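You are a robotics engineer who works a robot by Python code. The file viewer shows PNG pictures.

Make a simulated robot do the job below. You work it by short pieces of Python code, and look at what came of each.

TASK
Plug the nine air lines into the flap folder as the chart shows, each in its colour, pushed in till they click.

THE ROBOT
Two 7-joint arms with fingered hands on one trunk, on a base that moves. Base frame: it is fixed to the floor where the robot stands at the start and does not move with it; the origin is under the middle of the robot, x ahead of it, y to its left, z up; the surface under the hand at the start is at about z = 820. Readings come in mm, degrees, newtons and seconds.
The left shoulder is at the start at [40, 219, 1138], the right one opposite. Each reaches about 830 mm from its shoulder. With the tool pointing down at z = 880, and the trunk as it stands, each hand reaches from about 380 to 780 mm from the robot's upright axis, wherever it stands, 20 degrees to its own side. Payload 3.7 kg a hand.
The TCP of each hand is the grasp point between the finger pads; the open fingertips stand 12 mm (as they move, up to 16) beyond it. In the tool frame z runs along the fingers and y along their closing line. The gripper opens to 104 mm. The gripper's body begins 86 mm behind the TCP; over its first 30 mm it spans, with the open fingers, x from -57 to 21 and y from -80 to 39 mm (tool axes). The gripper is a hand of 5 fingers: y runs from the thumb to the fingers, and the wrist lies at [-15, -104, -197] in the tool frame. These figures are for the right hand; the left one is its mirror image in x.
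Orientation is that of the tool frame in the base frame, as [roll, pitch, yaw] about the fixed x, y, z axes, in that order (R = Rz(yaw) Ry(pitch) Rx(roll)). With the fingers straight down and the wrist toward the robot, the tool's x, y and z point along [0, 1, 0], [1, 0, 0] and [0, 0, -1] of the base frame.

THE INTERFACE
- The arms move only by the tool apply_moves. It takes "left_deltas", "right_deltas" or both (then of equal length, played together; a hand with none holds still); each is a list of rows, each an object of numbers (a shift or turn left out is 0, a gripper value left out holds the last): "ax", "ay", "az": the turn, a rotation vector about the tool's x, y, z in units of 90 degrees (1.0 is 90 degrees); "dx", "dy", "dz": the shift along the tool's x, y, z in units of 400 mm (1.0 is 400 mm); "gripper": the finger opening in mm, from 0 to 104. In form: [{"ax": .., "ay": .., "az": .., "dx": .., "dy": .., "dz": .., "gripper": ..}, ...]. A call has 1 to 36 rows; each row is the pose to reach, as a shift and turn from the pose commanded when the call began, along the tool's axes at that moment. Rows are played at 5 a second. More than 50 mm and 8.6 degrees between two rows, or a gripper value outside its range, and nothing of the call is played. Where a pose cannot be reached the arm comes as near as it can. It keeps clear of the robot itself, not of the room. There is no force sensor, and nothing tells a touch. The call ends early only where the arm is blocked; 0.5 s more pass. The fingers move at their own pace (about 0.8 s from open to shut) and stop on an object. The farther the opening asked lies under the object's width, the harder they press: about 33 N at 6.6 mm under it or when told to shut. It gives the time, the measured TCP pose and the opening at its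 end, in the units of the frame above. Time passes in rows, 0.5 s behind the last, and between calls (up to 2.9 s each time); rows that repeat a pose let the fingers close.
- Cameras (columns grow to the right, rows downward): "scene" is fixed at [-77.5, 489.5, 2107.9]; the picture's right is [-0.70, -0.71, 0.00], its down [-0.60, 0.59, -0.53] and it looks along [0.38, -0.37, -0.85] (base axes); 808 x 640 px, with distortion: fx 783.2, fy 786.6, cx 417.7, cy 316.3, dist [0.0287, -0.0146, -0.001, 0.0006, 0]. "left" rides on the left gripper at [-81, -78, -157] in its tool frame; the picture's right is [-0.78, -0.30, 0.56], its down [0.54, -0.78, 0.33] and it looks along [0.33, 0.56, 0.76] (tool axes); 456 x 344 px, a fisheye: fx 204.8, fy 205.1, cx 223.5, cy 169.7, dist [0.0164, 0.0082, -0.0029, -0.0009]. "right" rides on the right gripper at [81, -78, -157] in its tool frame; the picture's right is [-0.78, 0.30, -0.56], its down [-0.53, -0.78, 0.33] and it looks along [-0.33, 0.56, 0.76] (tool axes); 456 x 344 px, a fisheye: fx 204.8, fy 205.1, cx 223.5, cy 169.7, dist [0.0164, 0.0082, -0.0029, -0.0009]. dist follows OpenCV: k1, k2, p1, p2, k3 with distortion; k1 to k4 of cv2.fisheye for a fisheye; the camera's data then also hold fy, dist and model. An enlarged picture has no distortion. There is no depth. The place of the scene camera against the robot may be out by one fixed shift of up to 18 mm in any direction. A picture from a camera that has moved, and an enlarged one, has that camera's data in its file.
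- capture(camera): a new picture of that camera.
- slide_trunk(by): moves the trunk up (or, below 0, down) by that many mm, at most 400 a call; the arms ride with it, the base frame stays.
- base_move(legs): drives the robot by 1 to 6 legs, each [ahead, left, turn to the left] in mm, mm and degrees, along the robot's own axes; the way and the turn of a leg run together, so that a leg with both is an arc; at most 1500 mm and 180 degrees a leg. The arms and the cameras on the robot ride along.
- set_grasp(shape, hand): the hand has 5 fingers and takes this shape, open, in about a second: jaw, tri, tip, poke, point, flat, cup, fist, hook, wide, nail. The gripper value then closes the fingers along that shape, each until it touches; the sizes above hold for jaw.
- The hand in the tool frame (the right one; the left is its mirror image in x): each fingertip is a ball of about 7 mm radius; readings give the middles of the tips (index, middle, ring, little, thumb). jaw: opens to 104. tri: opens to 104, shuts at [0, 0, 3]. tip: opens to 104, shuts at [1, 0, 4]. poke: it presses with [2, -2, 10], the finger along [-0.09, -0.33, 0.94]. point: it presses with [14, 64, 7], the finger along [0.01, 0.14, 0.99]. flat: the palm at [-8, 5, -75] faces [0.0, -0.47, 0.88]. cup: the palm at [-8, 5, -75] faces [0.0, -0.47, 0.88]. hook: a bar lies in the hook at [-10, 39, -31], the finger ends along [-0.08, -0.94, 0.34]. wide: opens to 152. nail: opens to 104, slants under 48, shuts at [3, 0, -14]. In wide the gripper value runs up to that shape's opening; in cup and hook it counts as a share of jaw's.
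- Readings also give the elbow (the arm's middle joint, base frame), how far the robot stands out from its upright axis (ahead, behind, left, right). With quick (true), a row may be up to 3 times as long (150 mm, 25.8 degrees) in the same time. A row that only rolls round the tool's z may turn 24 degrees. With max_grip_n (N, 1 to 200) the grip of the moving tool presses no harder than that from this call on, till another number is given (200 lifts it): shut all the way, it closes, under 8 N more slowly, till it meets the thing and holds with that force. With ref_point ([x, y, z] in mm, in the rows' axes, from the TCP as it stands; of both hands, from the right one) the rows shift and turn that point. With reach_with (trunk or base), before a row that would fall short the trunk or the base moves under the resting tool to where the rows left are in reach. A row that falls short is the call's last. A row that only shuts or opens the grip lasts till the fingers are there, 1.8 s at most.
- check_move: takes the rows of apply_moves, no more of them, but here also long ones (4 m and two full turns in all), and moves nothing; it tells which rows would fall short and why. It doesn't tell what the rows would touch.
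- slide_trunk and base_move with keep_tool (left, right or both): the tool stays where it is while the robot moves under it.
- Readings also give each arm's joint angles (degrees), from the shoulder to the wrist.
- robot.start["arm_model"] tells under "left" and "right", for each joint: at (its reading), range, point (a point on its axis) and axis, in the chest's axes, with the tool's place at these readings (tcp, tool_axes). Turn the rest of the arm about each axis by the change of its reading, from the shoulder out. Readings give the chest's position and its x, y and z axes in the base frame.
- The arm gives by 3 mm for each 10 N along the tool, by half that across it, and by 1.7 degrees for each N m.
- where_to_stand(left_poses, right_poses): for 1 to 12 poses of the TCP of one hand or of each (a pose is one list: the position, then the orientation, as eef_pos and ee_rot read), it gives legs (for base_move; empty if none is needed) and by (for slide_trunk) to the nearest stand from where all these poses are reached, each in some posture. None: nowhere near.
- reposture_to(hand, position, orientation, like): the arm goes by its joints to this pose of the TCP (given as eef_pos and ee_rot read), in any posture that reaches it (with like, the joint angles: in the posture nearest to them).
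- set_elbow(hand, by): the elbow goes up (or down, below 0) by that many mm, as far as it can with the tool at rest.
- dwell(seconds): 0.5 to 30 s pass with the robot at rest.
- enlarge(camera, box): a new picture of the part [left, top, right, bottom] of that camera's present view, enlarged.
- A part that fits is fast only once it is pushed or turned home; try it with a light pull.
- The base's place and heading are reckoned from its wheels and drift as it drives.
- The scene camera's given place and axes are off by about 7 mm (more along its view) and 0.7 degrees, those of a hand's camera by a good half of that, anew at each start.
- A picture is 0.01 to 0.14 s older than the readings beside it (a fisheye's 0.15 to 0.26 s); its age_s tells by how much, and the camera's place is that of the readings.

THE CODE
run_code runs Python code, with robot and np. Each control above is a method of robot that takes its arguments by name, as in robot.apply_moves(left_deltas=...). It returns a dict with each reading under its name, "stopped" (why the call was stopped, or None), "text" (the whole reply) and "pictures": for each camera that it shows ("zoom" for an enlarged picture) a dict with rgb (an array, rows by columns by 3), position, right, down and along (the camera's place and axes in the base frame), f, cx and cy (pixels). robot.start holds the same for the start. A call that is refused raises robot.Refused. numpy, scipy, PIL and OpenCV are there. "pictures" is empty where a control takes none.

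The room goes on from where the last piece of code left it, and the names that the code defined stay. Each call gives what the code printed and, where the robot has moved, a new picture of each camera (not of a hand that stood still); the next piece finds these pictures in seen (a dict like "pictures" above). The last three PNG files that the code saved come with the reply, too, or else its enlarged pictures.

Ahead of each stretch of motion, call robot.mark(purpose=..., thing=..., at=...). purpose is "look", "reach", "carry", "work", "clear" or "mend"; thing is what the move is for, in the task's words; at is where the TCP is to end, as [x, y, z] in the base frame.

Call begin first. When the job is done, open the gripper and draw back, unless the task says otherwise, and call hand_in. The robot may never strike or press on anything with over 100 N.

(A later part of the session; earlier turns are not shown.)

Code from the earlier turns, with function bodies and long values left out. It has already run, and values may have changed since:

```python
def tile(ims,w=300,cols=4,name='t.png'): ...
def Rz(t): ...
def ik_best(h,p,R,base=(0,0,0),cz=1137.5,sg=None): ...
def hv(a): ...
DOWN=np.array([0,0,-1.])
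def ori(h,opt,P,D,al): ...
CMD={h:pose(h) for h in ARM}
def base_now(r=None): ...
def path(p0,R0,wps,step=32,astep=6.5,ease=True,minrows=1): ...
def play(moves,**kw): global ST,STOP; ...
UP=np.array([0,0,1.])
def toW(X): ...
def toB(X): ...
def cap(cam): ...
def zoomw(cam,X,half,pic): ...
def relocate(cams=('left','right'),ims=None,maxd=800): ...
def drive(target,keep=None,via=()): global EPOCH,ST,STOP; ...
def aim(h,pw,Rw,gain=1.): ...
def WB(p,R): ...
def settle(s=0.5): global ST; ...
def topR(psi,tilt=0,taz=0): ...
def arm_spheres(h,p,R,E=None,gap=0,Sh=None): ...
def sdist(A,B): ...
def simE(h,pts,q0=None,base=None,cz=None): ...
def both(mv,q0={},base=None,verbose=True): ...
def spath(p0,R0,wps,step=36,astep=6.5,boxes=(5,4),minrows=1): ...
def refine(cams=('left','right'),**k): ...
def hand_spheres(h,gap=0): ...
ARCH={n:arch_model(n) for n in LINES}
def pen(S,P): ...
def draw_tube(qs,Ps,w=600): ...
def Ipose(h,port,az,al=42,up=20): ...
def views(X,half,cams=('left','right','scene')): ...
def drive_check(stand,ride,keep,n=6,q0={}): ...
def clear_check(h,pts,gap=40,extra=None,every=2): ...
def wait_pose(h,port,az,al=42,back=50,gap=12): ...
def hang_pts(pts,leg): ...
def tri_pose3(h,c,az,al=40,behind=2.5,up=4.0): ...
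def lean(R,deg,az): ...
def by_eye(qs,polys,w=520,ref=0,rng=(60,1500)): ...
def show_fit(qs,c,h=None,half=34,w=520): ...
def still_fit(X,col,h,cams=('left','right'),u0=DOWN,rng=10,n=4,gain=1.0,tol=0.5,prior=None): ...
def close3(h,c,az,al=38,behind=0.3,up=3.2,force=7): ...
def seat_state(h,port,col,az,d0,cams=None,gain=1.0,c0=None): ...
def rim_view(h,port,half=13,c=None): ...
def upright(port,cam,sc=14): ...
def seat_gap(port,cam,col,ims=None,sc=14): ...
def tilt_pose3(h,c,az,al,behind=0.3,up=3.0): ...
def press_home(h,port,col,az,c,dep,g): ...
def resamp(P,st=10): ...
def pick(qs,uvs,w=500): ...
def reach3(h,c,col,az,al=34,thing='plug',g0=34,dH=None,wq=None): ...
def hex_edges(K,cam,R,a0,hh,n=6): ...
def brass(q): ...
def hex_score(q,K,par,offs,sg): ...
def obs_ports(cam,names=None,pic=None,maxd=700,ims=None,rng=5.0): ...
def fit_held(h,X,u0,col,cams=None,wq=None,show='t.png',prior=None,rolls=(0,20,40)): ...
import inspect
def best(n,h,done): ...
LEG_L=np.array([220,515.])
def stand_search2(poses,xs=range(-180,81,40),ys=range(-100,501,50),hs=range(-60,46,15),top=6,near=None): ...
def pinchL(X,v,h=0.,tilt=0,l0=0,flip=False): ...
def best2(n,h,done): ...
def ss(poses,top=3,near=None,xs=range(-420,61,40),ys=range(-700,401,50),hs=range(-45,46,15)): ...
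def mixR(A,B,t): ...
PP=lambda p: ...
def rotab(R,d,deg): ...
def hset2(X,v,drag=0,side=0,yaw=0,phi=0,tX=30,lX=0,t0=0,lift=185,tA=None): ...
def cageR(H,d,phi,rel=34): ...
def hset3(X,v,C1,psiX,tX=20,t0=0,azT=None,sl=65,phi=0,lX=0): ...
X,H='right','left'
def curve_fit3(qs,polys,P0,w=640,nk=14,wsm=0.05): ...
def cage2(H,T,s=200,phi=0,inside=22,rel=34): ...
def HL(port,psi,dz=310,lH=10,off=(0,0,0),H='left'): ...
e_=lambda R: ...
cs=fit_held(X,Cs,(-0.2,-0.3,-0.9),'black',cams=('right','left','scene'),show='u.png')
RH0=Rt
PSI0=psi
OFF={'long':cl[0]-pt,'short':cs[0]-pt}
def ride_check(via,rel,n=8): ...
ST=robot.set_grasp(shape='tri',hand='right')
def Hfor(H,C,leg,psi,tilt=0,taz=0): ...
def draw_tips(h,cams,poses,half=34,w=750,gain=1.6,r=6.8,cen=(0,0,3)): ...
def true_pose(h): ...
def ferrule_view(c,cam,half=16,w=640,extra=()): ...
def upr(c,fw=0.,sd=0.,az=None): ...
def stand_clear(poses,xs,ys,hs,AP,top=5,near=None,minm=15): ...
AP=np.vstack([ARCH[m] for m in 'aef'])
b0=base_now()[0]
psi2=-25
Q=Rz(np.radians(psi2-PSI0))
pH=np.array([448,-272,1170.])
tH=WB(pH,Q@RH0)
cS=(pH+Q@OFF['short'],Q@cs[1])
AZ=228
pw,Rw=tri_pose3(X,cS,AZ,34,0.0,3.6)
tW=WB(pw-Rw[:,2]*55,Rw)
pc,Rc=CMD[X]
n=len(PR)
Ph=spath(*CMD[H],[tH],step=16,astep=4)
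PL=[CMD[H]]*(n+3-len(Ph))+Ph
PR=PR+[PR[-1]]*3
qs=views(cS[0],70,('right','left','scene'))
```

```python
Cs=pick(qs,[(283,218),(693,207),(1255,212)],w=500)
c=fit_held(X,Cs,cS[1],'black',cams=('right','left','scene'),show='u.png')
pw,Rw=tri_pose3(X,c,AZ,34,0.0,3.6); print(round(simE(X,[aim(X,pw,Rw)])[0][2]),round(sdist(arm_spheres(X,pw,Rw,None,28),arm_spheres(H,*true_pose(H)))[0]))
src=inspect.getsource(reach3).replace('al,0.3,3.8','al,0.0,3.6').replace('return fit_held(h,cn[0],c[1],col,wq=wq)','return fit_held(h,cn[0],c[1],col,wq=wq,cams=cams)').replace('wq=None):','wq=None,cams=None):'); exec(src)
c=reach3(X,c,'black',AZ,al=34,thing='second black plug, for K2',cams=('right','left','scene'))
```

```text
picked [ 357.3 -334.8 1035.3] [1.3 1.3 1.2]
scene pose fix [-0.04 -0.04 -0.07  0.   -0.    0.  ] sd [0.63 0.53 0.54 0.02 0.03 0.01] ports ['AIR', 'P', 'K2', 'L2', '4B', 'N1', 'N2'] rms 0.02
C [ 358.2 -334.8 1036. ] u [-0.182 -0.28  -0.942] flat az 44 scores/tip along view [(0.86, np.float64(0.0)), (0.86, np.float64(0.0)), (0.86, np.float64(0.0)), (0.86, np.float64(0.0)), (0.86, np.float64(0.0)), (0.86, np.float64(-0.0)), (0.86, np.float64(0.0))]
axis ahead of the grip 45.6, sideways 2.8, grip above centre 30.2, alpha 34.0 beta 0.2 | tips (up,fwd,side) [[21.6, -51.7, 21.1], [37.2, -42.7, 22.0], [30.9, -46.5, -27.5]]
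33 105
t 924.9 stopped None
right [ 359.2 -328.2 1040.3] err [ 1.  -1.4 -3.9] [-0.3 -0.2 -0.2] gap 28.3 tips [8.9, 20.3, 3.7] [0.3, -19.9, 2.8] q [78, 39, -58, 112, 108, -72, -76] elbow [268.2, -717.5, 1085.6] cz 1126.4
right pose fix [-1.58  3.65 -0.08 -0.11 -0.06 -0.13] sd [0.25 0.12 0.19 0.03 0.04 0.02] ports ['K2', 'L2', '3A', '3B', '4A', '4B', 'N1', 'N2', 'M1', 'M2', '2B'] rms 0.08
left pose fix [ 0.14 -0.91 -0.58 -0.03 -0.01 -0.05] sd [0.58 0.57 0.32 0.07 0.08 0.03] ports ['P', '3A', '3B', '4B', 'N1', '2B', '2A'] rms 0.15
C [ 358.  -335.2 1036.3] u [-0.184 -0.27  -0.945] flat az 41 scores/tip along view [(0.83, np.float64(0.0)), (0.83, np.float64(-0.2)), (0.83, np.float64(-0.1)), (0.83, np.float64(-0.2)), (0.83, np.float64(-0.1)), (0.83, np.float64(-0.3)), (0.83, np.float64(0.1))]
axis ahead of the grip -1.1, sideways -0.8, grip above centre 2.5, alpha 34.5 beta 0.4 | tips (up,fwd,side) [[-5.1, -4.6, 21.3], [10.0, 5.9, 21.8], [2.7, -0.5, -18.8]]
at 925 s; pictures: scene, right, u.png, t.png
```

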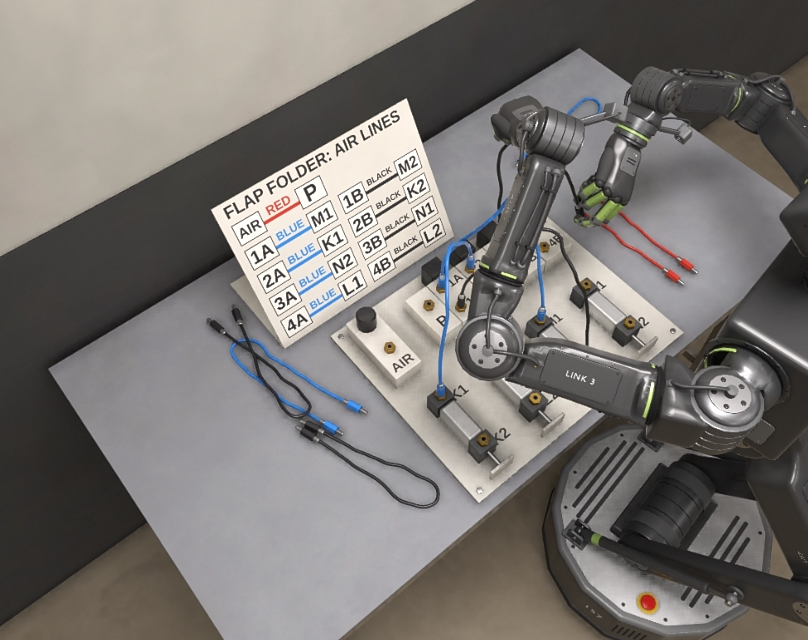

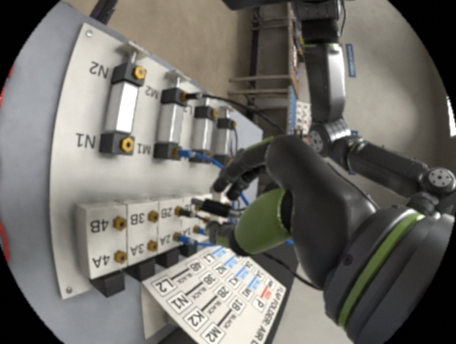

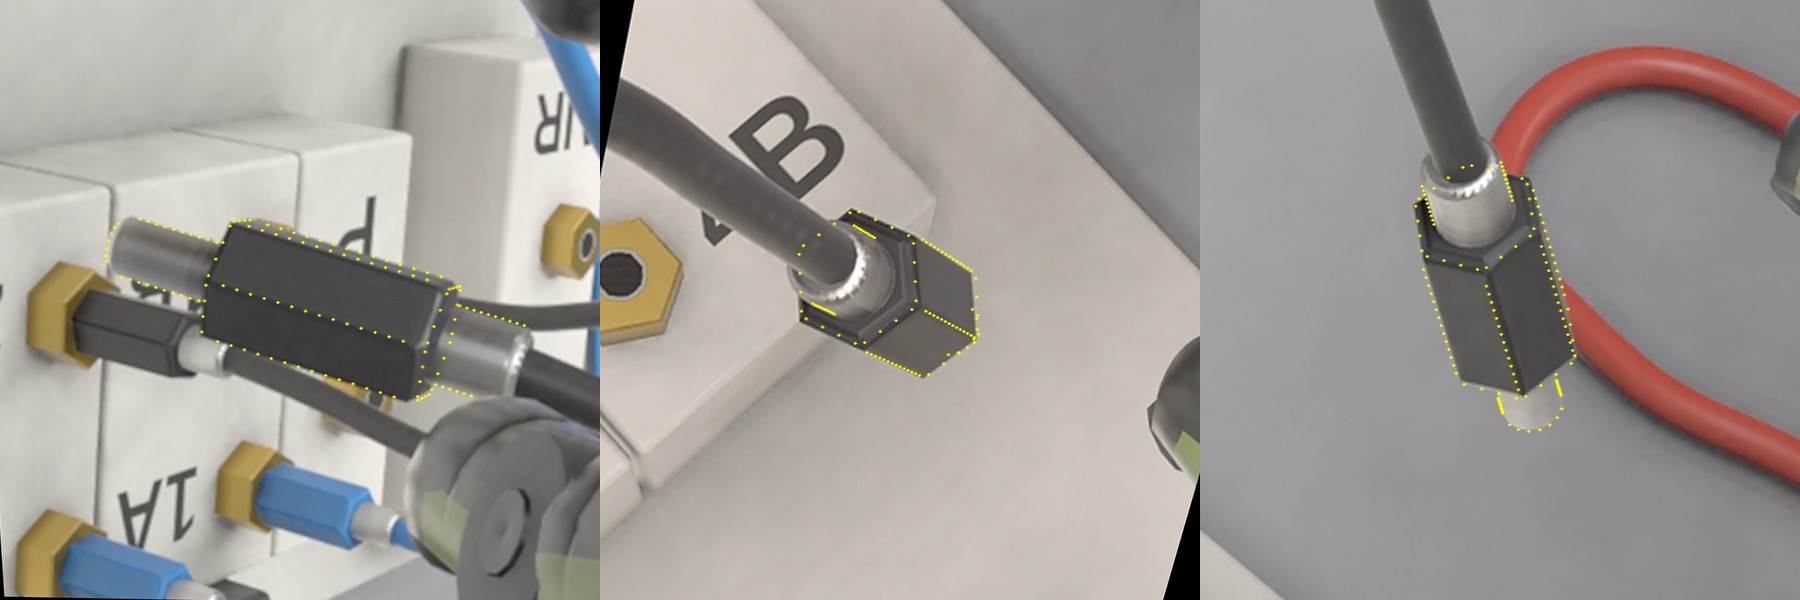

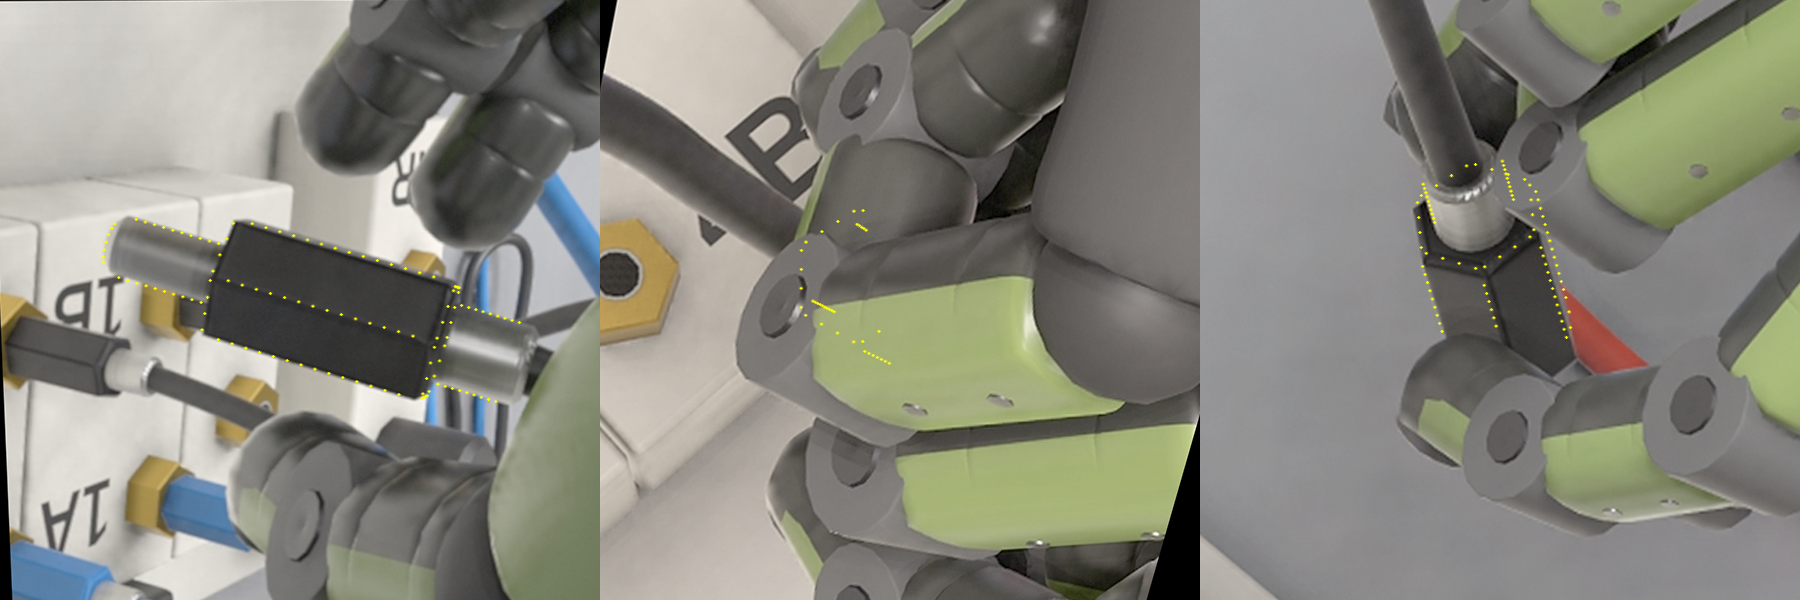

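```python
close3(X,c,AZ,al=34,behind=0.0,up=3.6)
c=fit_held(X,c[0],c[1],'black',cams=('right','scene')); print(ST[X+'_fingertips'])
```

```text
last shift [ 0.1 -1.   1.5]
t 926.9 stopped None
right [ 358.3 -327.1 1043.2] err [ 0.1  0.6 -2.4] [-0.3 -0.2 -0.2] gap 10.4 tips [8.4, 10.7, 4.5] [0.3, -14.0, 2.0] q [79, 39, -58, 112, 108, -72, -75] elbow [266.2, -716.5, 1086.7] cz 1126.4
right pose fix [-1.86  4.73  1.43 -0.   -0.06 -0.03] sd [0.25 0.12 0.19 0.03 0.04 0.02] ports ['K2', 'L2', '3A', '3B', '4A', '4B', 'N1', 'N2', 'M1', 'M2', '2B'] rms 0.07
C [ 359.5 -334.3 1035.7] u [-0.126 -0.17  -0.977] flat az 38 scores/tip along view [(0.79, np.float64(0.0)), (0.79, np.float64(0.0)), (0.78, np.float64(-0.0)), (0.78, np.float64(-0.0)), (0.78, np.float64(0.0)), (0.78, np.float64(0.2)), (0.77, np.float64(0.1))]
axis ahead of the grip 1.1, sideways -1.5, grip above centre 4.5, alpha 41.2 beta 1.9 | tips (up,fwd,side) [[-3.6, -7.5, 10.3], [10.9, 3.7, 11.6], [4.8, -3.1, -12.6]]
[[9.6, 8.8, 4.5], [-8.7, 9.6, 3.4], [-24.8, -6.5, -63.1], [-36.1, -7.7, -68.7], [1.0, -14.4, 2.8]]
at 927 s; pictures: scene, right, t.png
```

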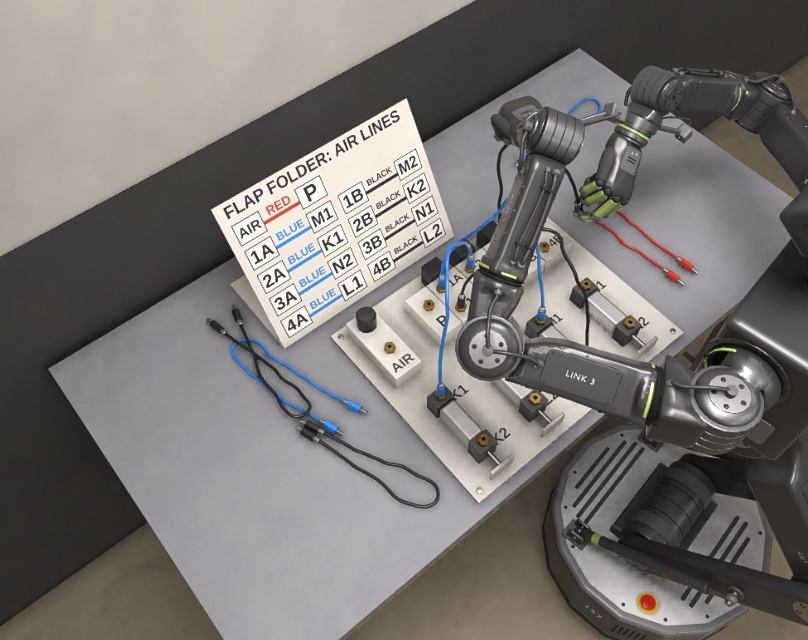

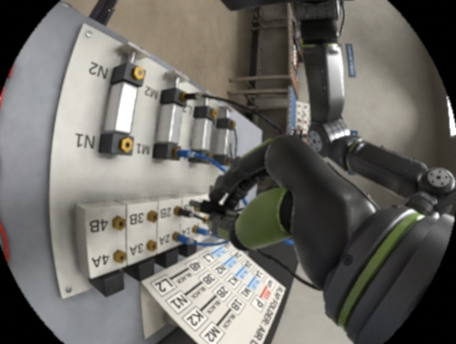

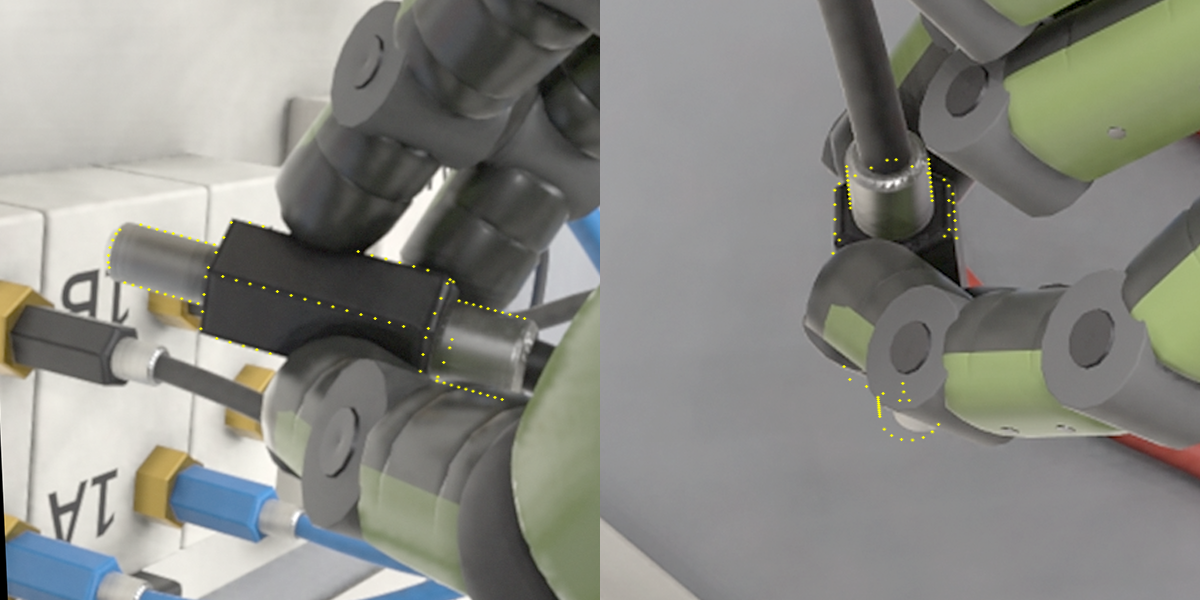

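```python
def inhand(h,c):
    pt,Rt=true_pose(h); return tuple([Rt.T@(c[0]-pt)]+[Rt.T@a for a in c[1:]])
def outhand(h,ih,pr=None):
    pt,Rt=pr or true_pose(h); return tuple([pt+Rt@ih[0]]+[Rt@a for a in ih[1:]])
def hand_for(h,ih,C,az,u=DOWN):
    """world pose of the tool that sets the held plug at C along u, the hand coming from az"""
    def fr(u,z): d=z-(z@u)*u; d/=np.linalg.norm(d); return np.c_[u,d,np.cross(u,d)]
    R=fr(np.array(u,float),-hv(az))@fr(ih[1],np.array([0,0,1.])).T; return np.array(C,float)-R@ih[0],R
IH=inhand(X,c)
pc,Rc=CMD[H]; tH=WB(np.array([470,75,1235.]),lean(topR(-45),18,135))
PL=[(pc,Rc)]*3+path(pc,Rc,[(pc-Rc[:,2]*55,Rc),(pc+np.array([0,90,115]),mixR(Rc,tH[1],0.3)),tH],step=34)
w1=aim(X,*hand_for(X,IH,(325,-320,1160),226)); w2=aim(X,*hand_for(X,IH,(295,-205,1182),220)); w3=aim(X,*hand_for(X,IH,(280,-100,1178),214))
PR=[CMD[X]]*9+path(*CMD[X],[w1,w2,w3],step=24)
q1=both({H:PL,X:PR}); clear_check(X,PR,gap=12); clear_check(H,PL)
drive_check((-260,-100,0),{H:tH},{X:w3})
```

```text
left 18 rows; min margin 24 end 24 jump 7 q [110, 52, -62, 49, 111, -91, -40] elbow [ 148.  144. 1207.]
right 26 rows; min margin 28 end 29 jump 6 q [114, 6, -74, 101, 90, -51, -31] elbow [ 285. -535. 1262.]
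  arms gap 94 at row 0 spheres [5, 17] end 157
right (tube, chart/knob, lowest): [(-87, 292, 1024), (-87, 292, 1024), (-87, 292, 1024), (-87, 292, 1024), (-89, 300, 1031), (-99, 329, 1056), (-105, 362, 1081), (-100, 395, 1097), (-80, 412, 1130), (-69, 427, 1158), (-71, 408, 1180), (-94, 391, 1180), (-97, 382, 1178)]
left (tube, chart/knob, lowest): [(-62, 267, 1092), (-74, 281, 1104), (-117, 326, 1147), (-149, 356, 1167), (-162, 361, 1156), (-161, 360, 1146), (-159, 352, 1144), (-169, 331, 1144), (-177, 320, 1147)]
[ -58. -329.    4.] left [ 471.   84. 1235.] m 32 arch -183 st 321 right [ 278.  -94. 1187.] m 31 arch -95 st 378 arms 173
[ -98. -283.    3.] left [ 436.  122. 1235.] m 32 arch -197 st 338 right [ 278.  -94. 1187.] m 39 arch -95 st 378 arms 225
[-139. -237.    2.] left [ 401.  161. 1235.] m 32 arch -218 st 355 right [ 278.  -94. 1187.] m 42 arch -95 st 378 arms 252
[-179. -192.    2.] left [ 366.  200. 1235.] m 32 arch -244 st 378 right [ 278.  -94. 1187.] m 46 arch -95 st 378 arms 264
[-220. -146.    1.] left [ 330.  238. 1235.] m 32 arch -275 st 407 right [ 278.  -94. 1187.] m 51 arch -95 st 378 arms 285
[-260. -100.    0.] left [ 295.  277. 1235.] m 32 arch -309 st 440 right [ 278.  -94. 1187.] m 47 arch -95 st 378 arms 312
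at 927 s; pictures: none, as the robot has not moved
```

```python
w1=aim(X,*hand_for(X,IH,(325,-318,1140),226)); w2=aim(X,*hand_for(X,IH,(292,-205,1163),220)); w3=aim(X,*hand_for(X,IH,(275,-95,1155),214))
PR=[CMD[X]]*9+path(*CMD[X],[w1,w2,w3],step=24); clear_check(X,PR,gap=12)
robot.mark(purpose='carry',thing='second black plug to K2',at=w3[0].tolist())
play({H:(PL,46),X:(PR,0)},max_grip_n=8); settle(0.5)
c=outhand(X,IH); q=zoomw(X,c[0],34,cap(X))[1]
qs=views(np.array([350,-150,1120.]),230,('scene','left')); tile(show_fit([q],c,X,w=600)+[q_['rgb'] for q_ in qs],600,3,'t.png')
```

```text
right (tube, chart/knob, lowest): [(-87, 292, 1024), (-87, 292, 1024), (-87, 292, 1024), (-87, 292, 1024), (-87, 292, 1024), (-96, 317, 1043), (-98, 350, 1067), (-88, 384, 1082), (-66, 403, 1117), (-53, 416, 1146), (-59, 396, 1162), (-86, 377, 1158), (-77, 367, 1155)]
t 934.3 stopped None
left [ 470.9   84.7 1237.4] err [-0.3  1.   2.4] [-0.2  0.4  0. ] gap 48.0 tips [0.7, 30.2, 4.2] [-0.5, -32.0, 3.2] q [102, 45, -34, 46, 90, -102, -39] elbow [174.6, 120.4, 1190.6] cz 1125.3
right [ 274.6  -89.8 1161.8] err [ 2.  -1.1 -2.3] [-0.3 -0.1  0.1] gap 0.0 tips [9.1, 2.1, 3.7] [-0.3, -4.9, 2.8] q [105, 2, -68, 104, 80, -58, -28] elbow [301.1, -524.3, 1214.8] cz 1125.3
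at 935 s; pictures: scene, right, left, t.png
```

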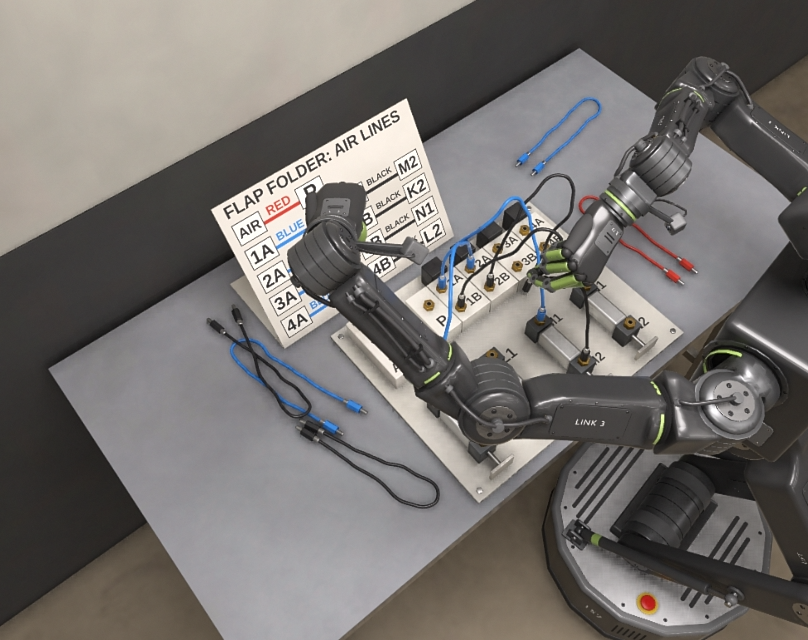

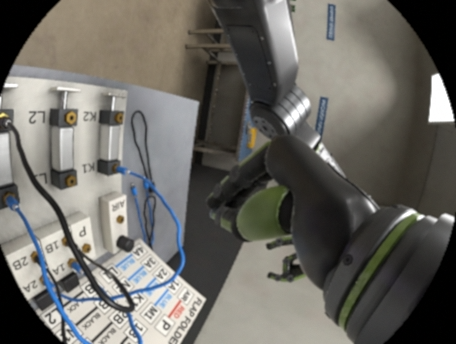

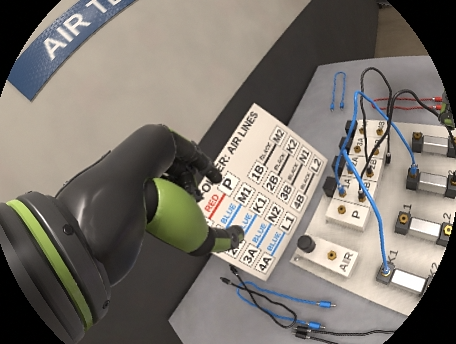

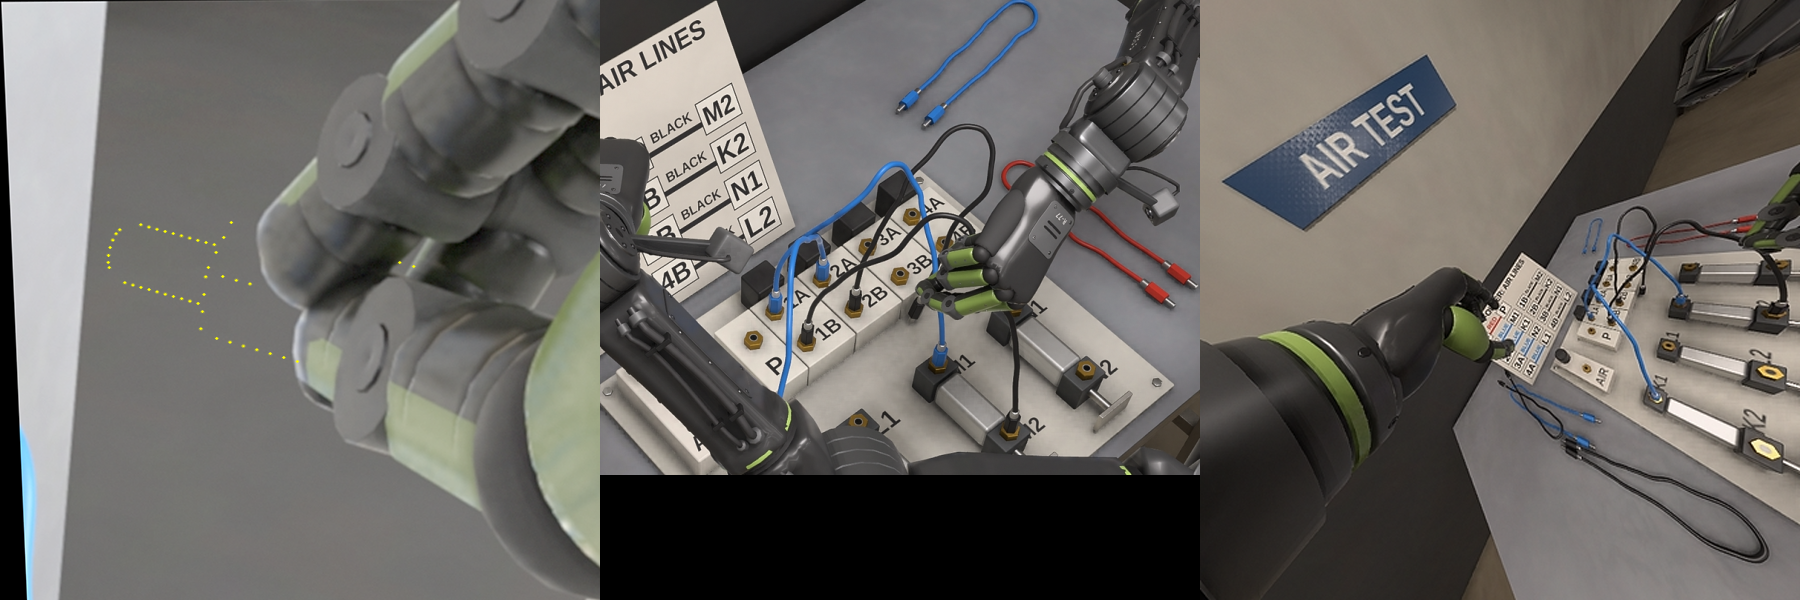

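```python
refine(('left','right'))
qs=views(np.array([400,-220,1010.]),170,('scene','left','right')); print(len(qs)); tile([q_['rgb'] for q_ in qs],700,3,'t.png')
qz=views(np.array([385,-215,890.]),70,('scene','left','right')); tile([q_['rgb'] for q_ in qz],600,3,'u.png')
```

```text
left pose fix [ 0.21 -1.35 -0.46  0.   -0.03 -0.02] sd [0.46 0.35 0.37 0.04 0.05 0.02] ports ['AIR', 'P', 'L1', '3A', '4B', 'N1', 'K1', '1A', 'M1'] rms 0.13
right pose fix [ 0.22  2.99  0.16 -0.01 -0.12  0.04] sd [0.36 0.37 0.35 0.05 0.05 0.03] ports ['AIR', 'P', 'K2', 'L1', 'L2', 'K1', '1A'] rms 0.09
3
at 935 s; pictures: u.png
```

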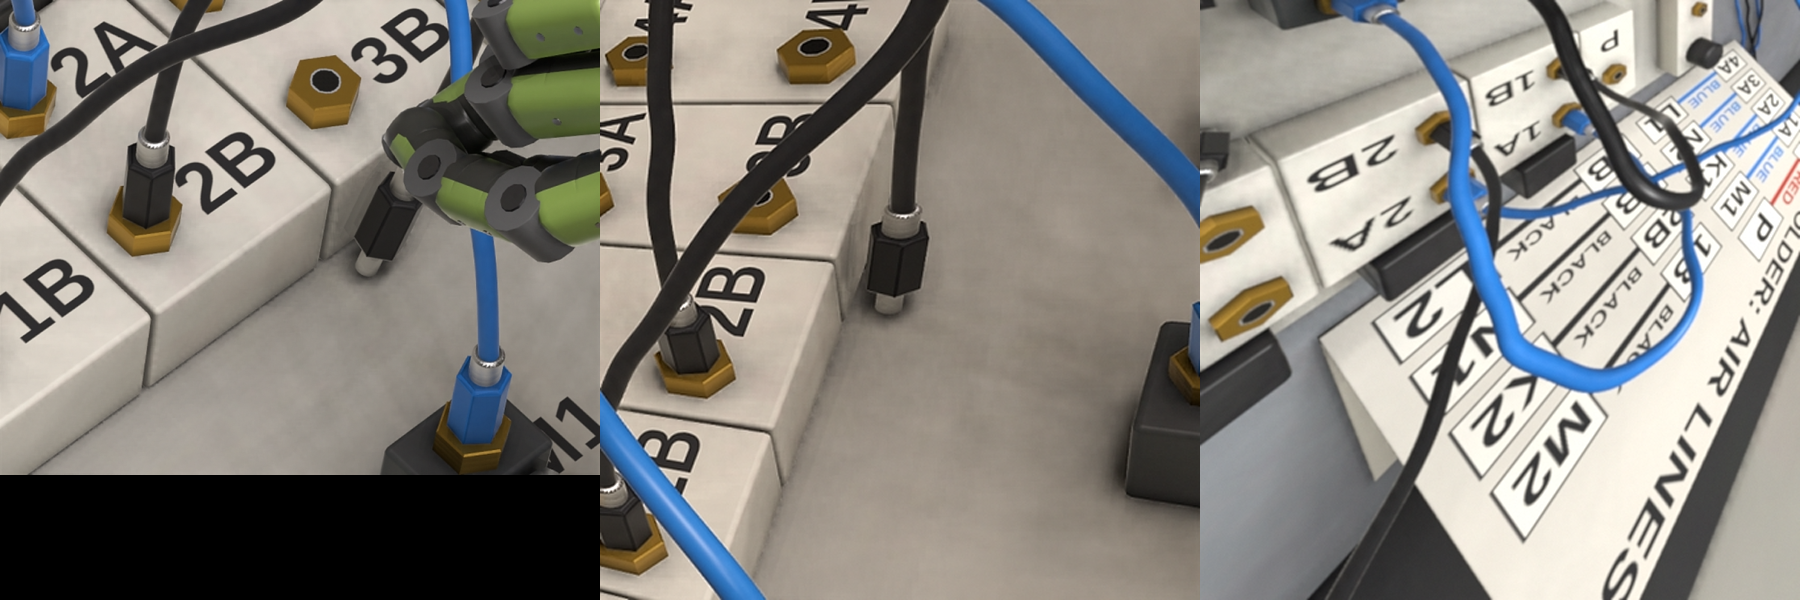

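```python
Cs=pick(qz[:2],[(386,226),(897,262)],w=600)
c=fit_held(X,Cs,(0.0,0.3,-0.95),'black',cams=('left','scene'),show='u.png')
qs=views(np.array([400,-240,1010.]),175,('scene','left','right')); tile([q_['rgb'] for q_ in qs],700,3,'t.png')
```

```text
picked [ 383.6 -255.8  858.3] [0.7 0.7]
C [ 384.6 -259.2  858.7] u [ 0.089  0.178 -0.98 ] flat az 14 scores/tip along view [(0.85, np.float64(0.0)), (0.85, np.float64(-0.0)), (0.85, np.float64(0.0)), (0.85, np.float64(-0.0)), (0.85, np.float64(-0.0)), (0.85, np.float64(-0.0)), (0.85, np.float64(0.0))]
axis ahead of the grip -61.9, sideways -220.1, grip above centre 275.5, alpha 51.3 beta 7.1 | tips (up,fwd,side) [[269.6, 54.1, 223.4], [281.5, 67.8, 224.5], [277.0, 60.9, 217.3]]
at 935 s; pictures: u.png
```

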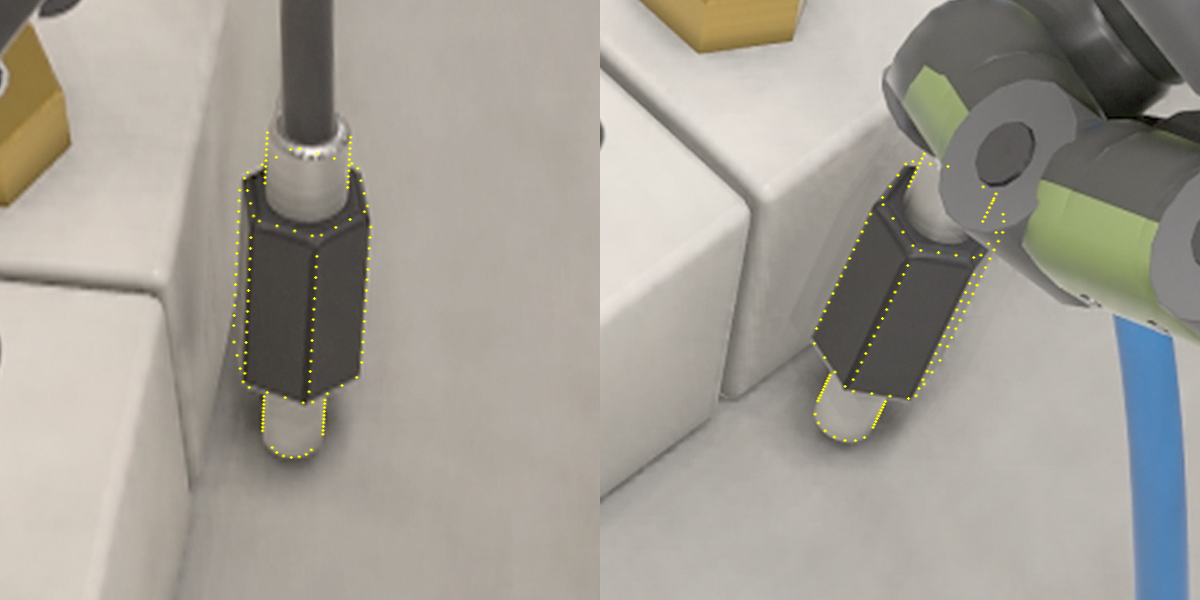

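```python
tile([q_['rgb'] for q_ in qs],640,3,'t.png')
```

```text
at 935 s; pictures: t.png
```

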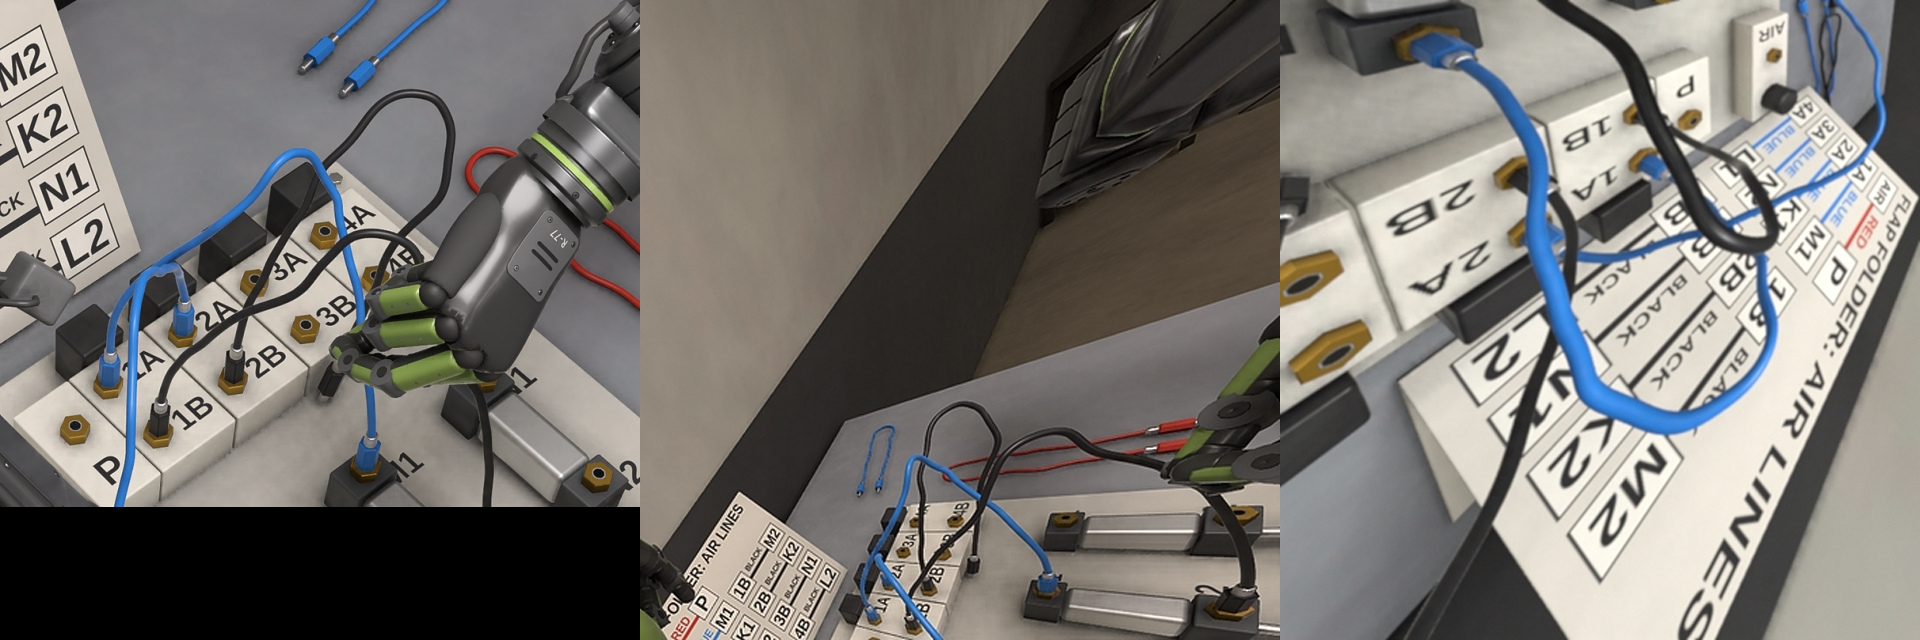

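```python
p0=[(380,275),(395,245),(415,222),(435,205),(445,175),(450,135),(443,108),(420,94),(395,96),(372,112),(355,138),(330,160),(310,190),(292,228),(270,255),(250,295),(238,345)]
p1=[(975,550),(976,525),(991,462),(998,440),(990,418),(975,406),(958,404),(940,413),(927,432),(923,460),(921,500),(923,540),(927,578)]
p2=[(1553,200),(1570,240),(1563,300),(1545,345),(1520,430),(1495,500),(1455,550),(1425,610)]
Tb=by_eye(qs[:2],[p0,p1],w=640); print(Tb.round())
F0=c[0]-23*c[1]
Tb=curve_fit3(qs,[p0,p1,p2],[F0,F0-50*c[1],(372,-290,990),(360,-315,1070),(380,-325,1120),(408,-300,1100),(420,-240,1020),(427,-196,925)]); print(Tb[::3].round(),len(Tb))
tile(draw_tube(qs,[Tb,ARCH['e'],ARCH['f']],w=640),640,3,'t.png')
```

```text
[[ 375. -277.  977.    1.]
 [ 369. -278. 1014.    0.]
 [ 366. -292. 1028.    1.]
 [ 365. -311. 1031.    0.]
 [ 366. -316. 1058.    0.]
 [ 377. -330. 1077.    2.]
 [ 390. -336. 1088.    1.]
 [ 405. -328. 1096.    1.]
 [ 426. -332. 1075.    0.]
 [ 399. -265. 1132.    0.]
 [ 431. -301. 1053.    0.]
 [ 424. -265. 1066.    1.]
 [ 355. -146. 1194.    0.]
 [ 427. -239. 1015.    0.]
 [ 349. -109. 1171.    0.]
 [ 355. -102. 1134.    0.]
 [ 423. -189.  933.    1.]]
rms 1.43
[[ 382. -264.  882.]
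 [ 382. -270.  911.]
 [ 380. -277.  940.]
 [ 379. -285.  969.]
 [ 377. -294.  998.]
 [ 366. -301. 1025.]
 [ 363. -311. 1053.]
 [ 373. -325. 1076.]
 [ 395. -332. 1094.]
 [ 417. -314. 1097.]
 [ 425. -296. 1075.]
 [ 428. -272. 1057.]
 [ 428. -251. 1036.]
 [ 426. -233. 1012.]
 [ 424. -213.  990.]
 [ 431. -205.  963.]
 [ 431. -199.  934.]] 51
at 935 s; pictures: t.png
```

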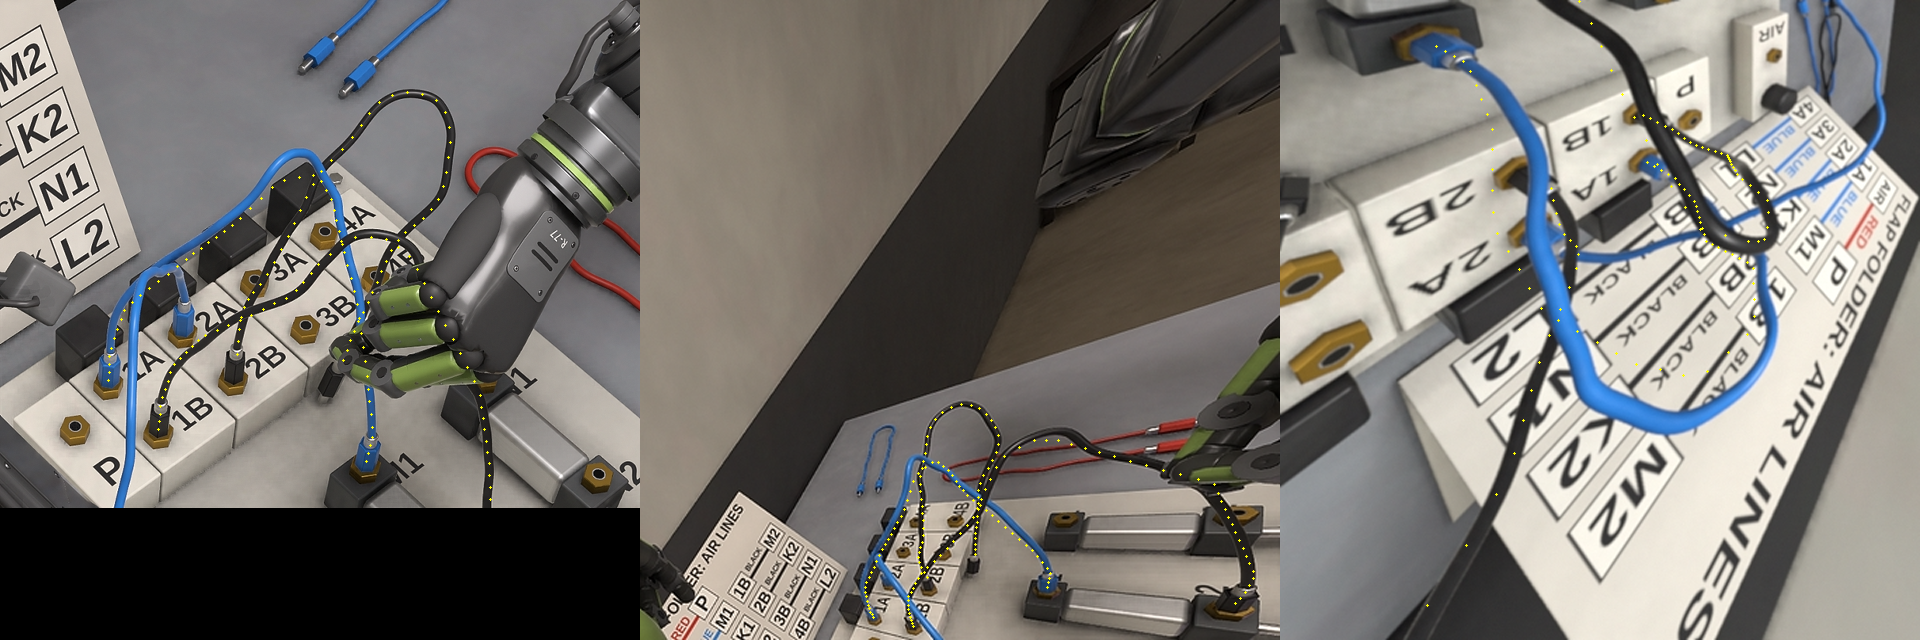

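```python
def cageA(h,P,u,az,al=26,zc=-17):
    u=np.array(u,float)/np.linalg.norm(u); D=-hv(az); D=D-(D@u)*u; D/=np.linalg.norm(D); R=ori(h,'A',u,D,al); return np.array(P,float)-R[:,2]*zc,R
def tiltu(deg,az): return DOWN*np.cos(np.radians(deg))+hv(az)*np.sin(np.radians(deg))
H,X='right','left'
Pc=Tb[9]*0.5+Tb[10]*0.5; uc=Tb[7]-Tb[12]; print(Pc,uc/np.linalg.norm(uc))
for az in (225,240,255):
    p,R=cageA(H,Pc,uc,az,28); S=arm_spheres(H,p,R,None,36); print(az,'margin',round(ik_best(H,p,R,b0,sg=-1)[0]),'arches',round(-pen(S,AP).max()),'own',round(-pen(S,Tb[14:]).max()),'low',round((S[:,2]-S[:,3]).min()))
K=PP('K2')
for azH in (200,215):
  for azI in (110,130):
    pH_=cageA(H,K+UP*(27+10+23+95),DOWN,azH,28); pI=Ipose(X,'K2',azI,38,40)
    print(azH,azI,'hands gap',round(sdist(arm_spheres(H,*pH_),arm_spheres(*pI,None,28))[0]))
    ps=[(H,)+pH_,pI,(X,)+wait_pose(X,'K2',azI,36,70),(H,)+cageA(H,(262,-110,1120),tiltu(30,170),azH+12,28)]
    o=stand_clear(ps,range(-420,-59,40),range(-250,301,50),range(-30,31,15),AP,top=2,near=b0[:2])
```

```text
[ 379.03970871 -286.43097842  974.05452254] [ 0.04844183  0.27731945 -0.95955579]
225 margin 30 arches 19 own 1 low 892
240 margin 23 arches 26 own 1 low 891
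255 margin 17 arches 28 own 2 low 894
200 110 hands gap 4
   ((-260, 0, -15), [40, 36, 32, 36], [130, 136, 200, 72])
   ((-220, 0, -15), [31, 38, 33, 38], [130, 136, 200, 72])
200 130 hands gap 3
   ((-300, -50, 0), [40, 41, 41, 40], [130, 154, 213, 72])
   ((-260, -100, 0), [37, 41, 38, 48], [128, 154, 213, 72])
215 110 hands gap 8
   ((-220, -50, -15), [36, 34, 29, 32], [91, 136, 200, 47])
   ((-220, -50, 0), [29, 32, 29, 35], [91, 136, 200, 47])
215 130 hands gap 3
   ((-260, -100, 0), [43, 41, 38, 37], [91, 154, 213, 47])
   ((-220, -150, 0), [37, 38, 34, 44], [81, 154, 213, 47])
at 935 s; pictures: none, as the robot has not moved
```

```python
Pc=Tb[10]*0.5+Tb[11]*0.5; AZH=230; pC,RC_=cageA(H,Pc,uc,AZH,28); tW=WB(pC-RC_[:,2]*62,RC_); pc,Rc=CMD[H]
PR=path(pc,Rc,[(np.array([262,-215,1150.]),mixR(Rc,tW[1],0.25)),(np.array([275,-335,1070.]),mixR(Rc,tW[1],0.7)),tW],step=30)
both({H:PR}); print([round(o[2]) for o in simE(H,PR)]); clear_check(H,PR,gap=44,extra=Tb,every=1)
S=hand_spheres(H,104); S=np.c_[toW(pc+S[:,:3]@Rc.T),S[:,3]]; print('open hand here',round(-pen(S,np.vstack([AP,Tb])).max()))
```

```text
right 15 rows; min margin 1 end 21 jump 17 q [40, 51, -47, 122, 120, -36, -128] elbow [ 159. -768.  972.]
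  arms gap 146 at row 0 spheres [34, 2] end 418
[28, 30, 24, 19, 14, 9, 5, 3, 1, 1, 4, 9, 15, 20, 21]
right (tube, chart/knob, lowest): [(-80, 374, 1149), (-63, 387, 1140), (-52, 401, 1128), (-49, 414, 1113), (-55, 420, 1094), (-68, 412, 1068), (-71, 402, 1055), (-80, 393, 1038), (-75, 383, 1020), (-73, 369, 999), (-63, 345, 979), (-52, 318, 948), (-44, 290, 921), (-38, 270, 915), (-33, 261, 912)]
open hand here 66
at 935 s; pictures: none, as the robot has not moved
```

```python
for w1,f1,w2,f2 in [((272,-215,1160),0.05,(300,-350,1085),0.3),((280,-215,1165),0.1,(305,-360,1075),0.45),((280,-215,1165),0.0,(300,-365,1060),0.3)]:
  for azh in (230,240):
    pC,RC_=cageA(H,Pc,uc,azh,30); tW=WB(pC-RC_[:,2]*55,RC_)
    PR=path(pc,Rc,[(np.array(w1,float),mixR(Rc,tW[1],f1)),(np.array(w2,float),mixR(Rc,tW[1],f2)),tW],step=30)
    print(azh,[round(o[2]) for o in simE(H,PR)]); clear_check(H,PR,gap=44,extra=Tb,every=2)
```

```text
230 [28, 32, 28, 24, 20, 16, 13, 10, 8, 7, 7, 9, 13, 18, 21, 22]
right (tube, chart/knob, lowest): [(-61, 385, 1143), (-50, 410, 1125), (-69, 412, 1095), (-81, 394, 1062), (-70, 372, 1032), (-55, 331, 985), (-35, 280, 930), (-29, 256, 914)]
240 [28, 32, 28, 24, 20, 16, 13, 11, 9, 9, 10, 13, 18, 25, 28, 26]
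right (tube, chart/knob, lowest): [(-61, 386, 1143), (-50, 411, 1125), (-69, 411, 1094), (-80, 392, 1044), (-68, 368, 1012), (-52, 328, 970), (-37, 275, 921), (-29, 249, 920)]
230 [28, 32, 28, 24, 21, 17, 14, 11, 9, 8, 7, 9, 13, 18, 21, 22]
right (tube, chart/knob, lowest): [(-60, 385, 1143), (-49, 410, 1124), (-67, 405, 1093), (-77, 387, 1056), (-68, 368, 1024), (-63, 330, 982), (-36, 280, 929), (-29, 256, 914)]
240 [28, 32, 28, 24, 21, 18, 15, 12, 10, 10, 10, 14, 19, 25, 28, 26]
right (tube, chart/knob, lowest): [(-60, 385, 1143), (-49, 410, 1124), (-68, 405, 1092), (-76, 386, 1054), (-67, 366, 1023), (-60, 327, 984), (-38, 275, 920), (-29, 249, 920)]
230 [28, 33, 29, 25, 22, 18, 14, 11, 8, 7, 6, 7, 12, 17, 21, 22]
right (tube, chart/knob, lowest): [(-59, 386, 1144), (-51, 410, 1129), (-66, 405, 1098), (-75, 386, 1059), (-72, 368, 1025), (-72, 335, 983), (-40, 282, 929), (-29, 256, 914)]
240 [28, 33, 29, 26, 23, 19, 15, 12, 10, 8, 8, 8, 12, 18, 24, 28, 26]
right (tube, chart/knob, lowest): [(-79, 373, 1150), (-49, 397, 1137), (-61, 415, 1118), (-69, 397, 1076), (-70, 379, 1048), (-74, 360, 1014), (-71, 326, 979), (-42, 275, 919), (-29, 249, 920)]
at 935 s; pictures: none, as the robot has not moved
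```

```python
for azH in (205,218):
    p,R=cageA(H,Pc,uc,azH,28); S=arm_spheres(H,p,R,None,36); print(azH,'arches',round(-pen(S,AP).max()),'own',round(-pen(S,Tb[15:]).max()),'low',round((S[:,2]-S[:,3]).min()))
    ps=[(H,p,R),(H,p-R[:,2]*55,R),(H,)+cageA(H,(255,-215,1120),tiltu(35,190),azH,28),(H,)+cageA(H,K+UP*163+[10,-12,0],tiltu(8,131),azH-3,28),Ipose(X,'K2',128,38,14),(X,)+wait_pose(X,'K2',128,36,70)]
    o=stand_clear(ps,range(-380,-139,30),range(-250,101,35),range(-20,21,10),AP,top=3,near=b0[:2])
```

```text
205 arches 8 own -1 low 908
   ((-200, -145, 0), [31, 34, 44, 32, 34, 33], [63, 99, 94, 101, 148, 212])
   ((-170, -180, 0), [34, 34, 37, 31, 32, 30], [63, 99, 94, 78, 148, 212])
   ((-200, -180, 0), [33, 36, 44, 32, 31, 30], [63, 99, 94, 85, 148, 212])
218 arches 16 own -2 low 903
   ((-140, -180, 0), [27, 29, 37, 31, 32, 29], [73, 122, 94, 67, 148, 212])
   ((-140, -215, 10), [28, 30, 29, 29, 29, 26], [73, 122, 94, 67, 148, 212])
   ((-170, -180, 0), [28, 27, 41, 35, 32, 30], [73, 122, 94, 58, 148, 212])
at 935 s; pictures: none, as the robot has not moved
```

```python
robot.mark(purpose='mend',thing='loose end of the black line 2B-K2',at=Pc.tolist())
ST=robot.set_grasp(shape='tip',hand='right'); ST=robot.set_grasp(shape='tri',hand='left')
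drive((-185,-165,0),keep='right'); ob=relocate(); print(base_now())
AZH=212; pC,RC_=cageA(H,Pc,uc,AZH,29); tW=WB(pC-RC_[:,2]*60,RC_); pc,Rc=CMD[H]
PR=path(pc,Rc,[(toB(np.array([250,-215,1155.])),mixR(Rc,tW[1],0.15)),(toB(np.array([275,-335,1070.])),mixR(Rc,tW[1],0.6)),tW],step=30)
AZ=128; tI=WB(*wait_pose(X,'K2',AZ,36,95)); PL=path(*CMD[X],[(tI[0]+np.array([30,70,110]),mixR(CMD[X][1],tI[1],0.7)),tI],step=30)
both({H:PR,X:PL}); print([round(o[2]) for o in simE(H,PR)],[round(o[2]) for o in simE(X,PL)]); clear_check(H,PR,gap=44,extra=Tb,every=2); clear_check(X,PL,gap=60)
```

```text
legs [[-121.2, 178.5, -3.8]] now [-177.7 -158.7   -0.1] stopped None t 941.7 [('left', [380.0, 221.0, 1237.0]), ('right', [281.0, -92.0, 1159.0])]
drift [-2.19 -7.26  0.19] n [('left', 10), ('right', 6)] rms 1.85
(array([-178.3, -157.4,   -0.1]), 1123.4)
right 15 rows; min margin 23 end 23 jump 9 q [37, 53, -31, 101, 129, -49, -131] elbow [  -5. -622.  976.]
left 17 rows; min margin 13 end 24 jump 24 q [7, 67, 9, 111, 133, -91, -131] elbow [-101.  356. 1005.]
  arms gap 298 at row 0 spheres [2, 17] end 391
[41, 37, 34, 31, 30, 28, 28, 28, 28, 30, 31, 35, 28, 25, 23] [15, 18, 20, 22, 24, 26, 28, 23, 19, 16, 13, 23, 22, 24, 24, 24, 24]
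right (tube, chart/knob, lowest): [(-77, 369, 1089), (-58, 403, 1062), (-65, 431, 1044), (-72, 415, 1025), (-82, 391, 1005), (-65, 352, 977), (-44, 299, 926), (-31, 271, 916)]
left (tube, chart/knob, lowest): [(-250, 382, 1118), (-239, 387, 1092), (-229, 390, 1072), (-222, 392, 1060), (-202, 390, 1057), (-176, 378, 1060), (-141, 360, 978), (-101, 339, 960), (-84, 329, 945)]
at 946 s; pictures: scene, right, left, 6876_zoom.png, 6877_zoom.png, 6878_zoom.png
```

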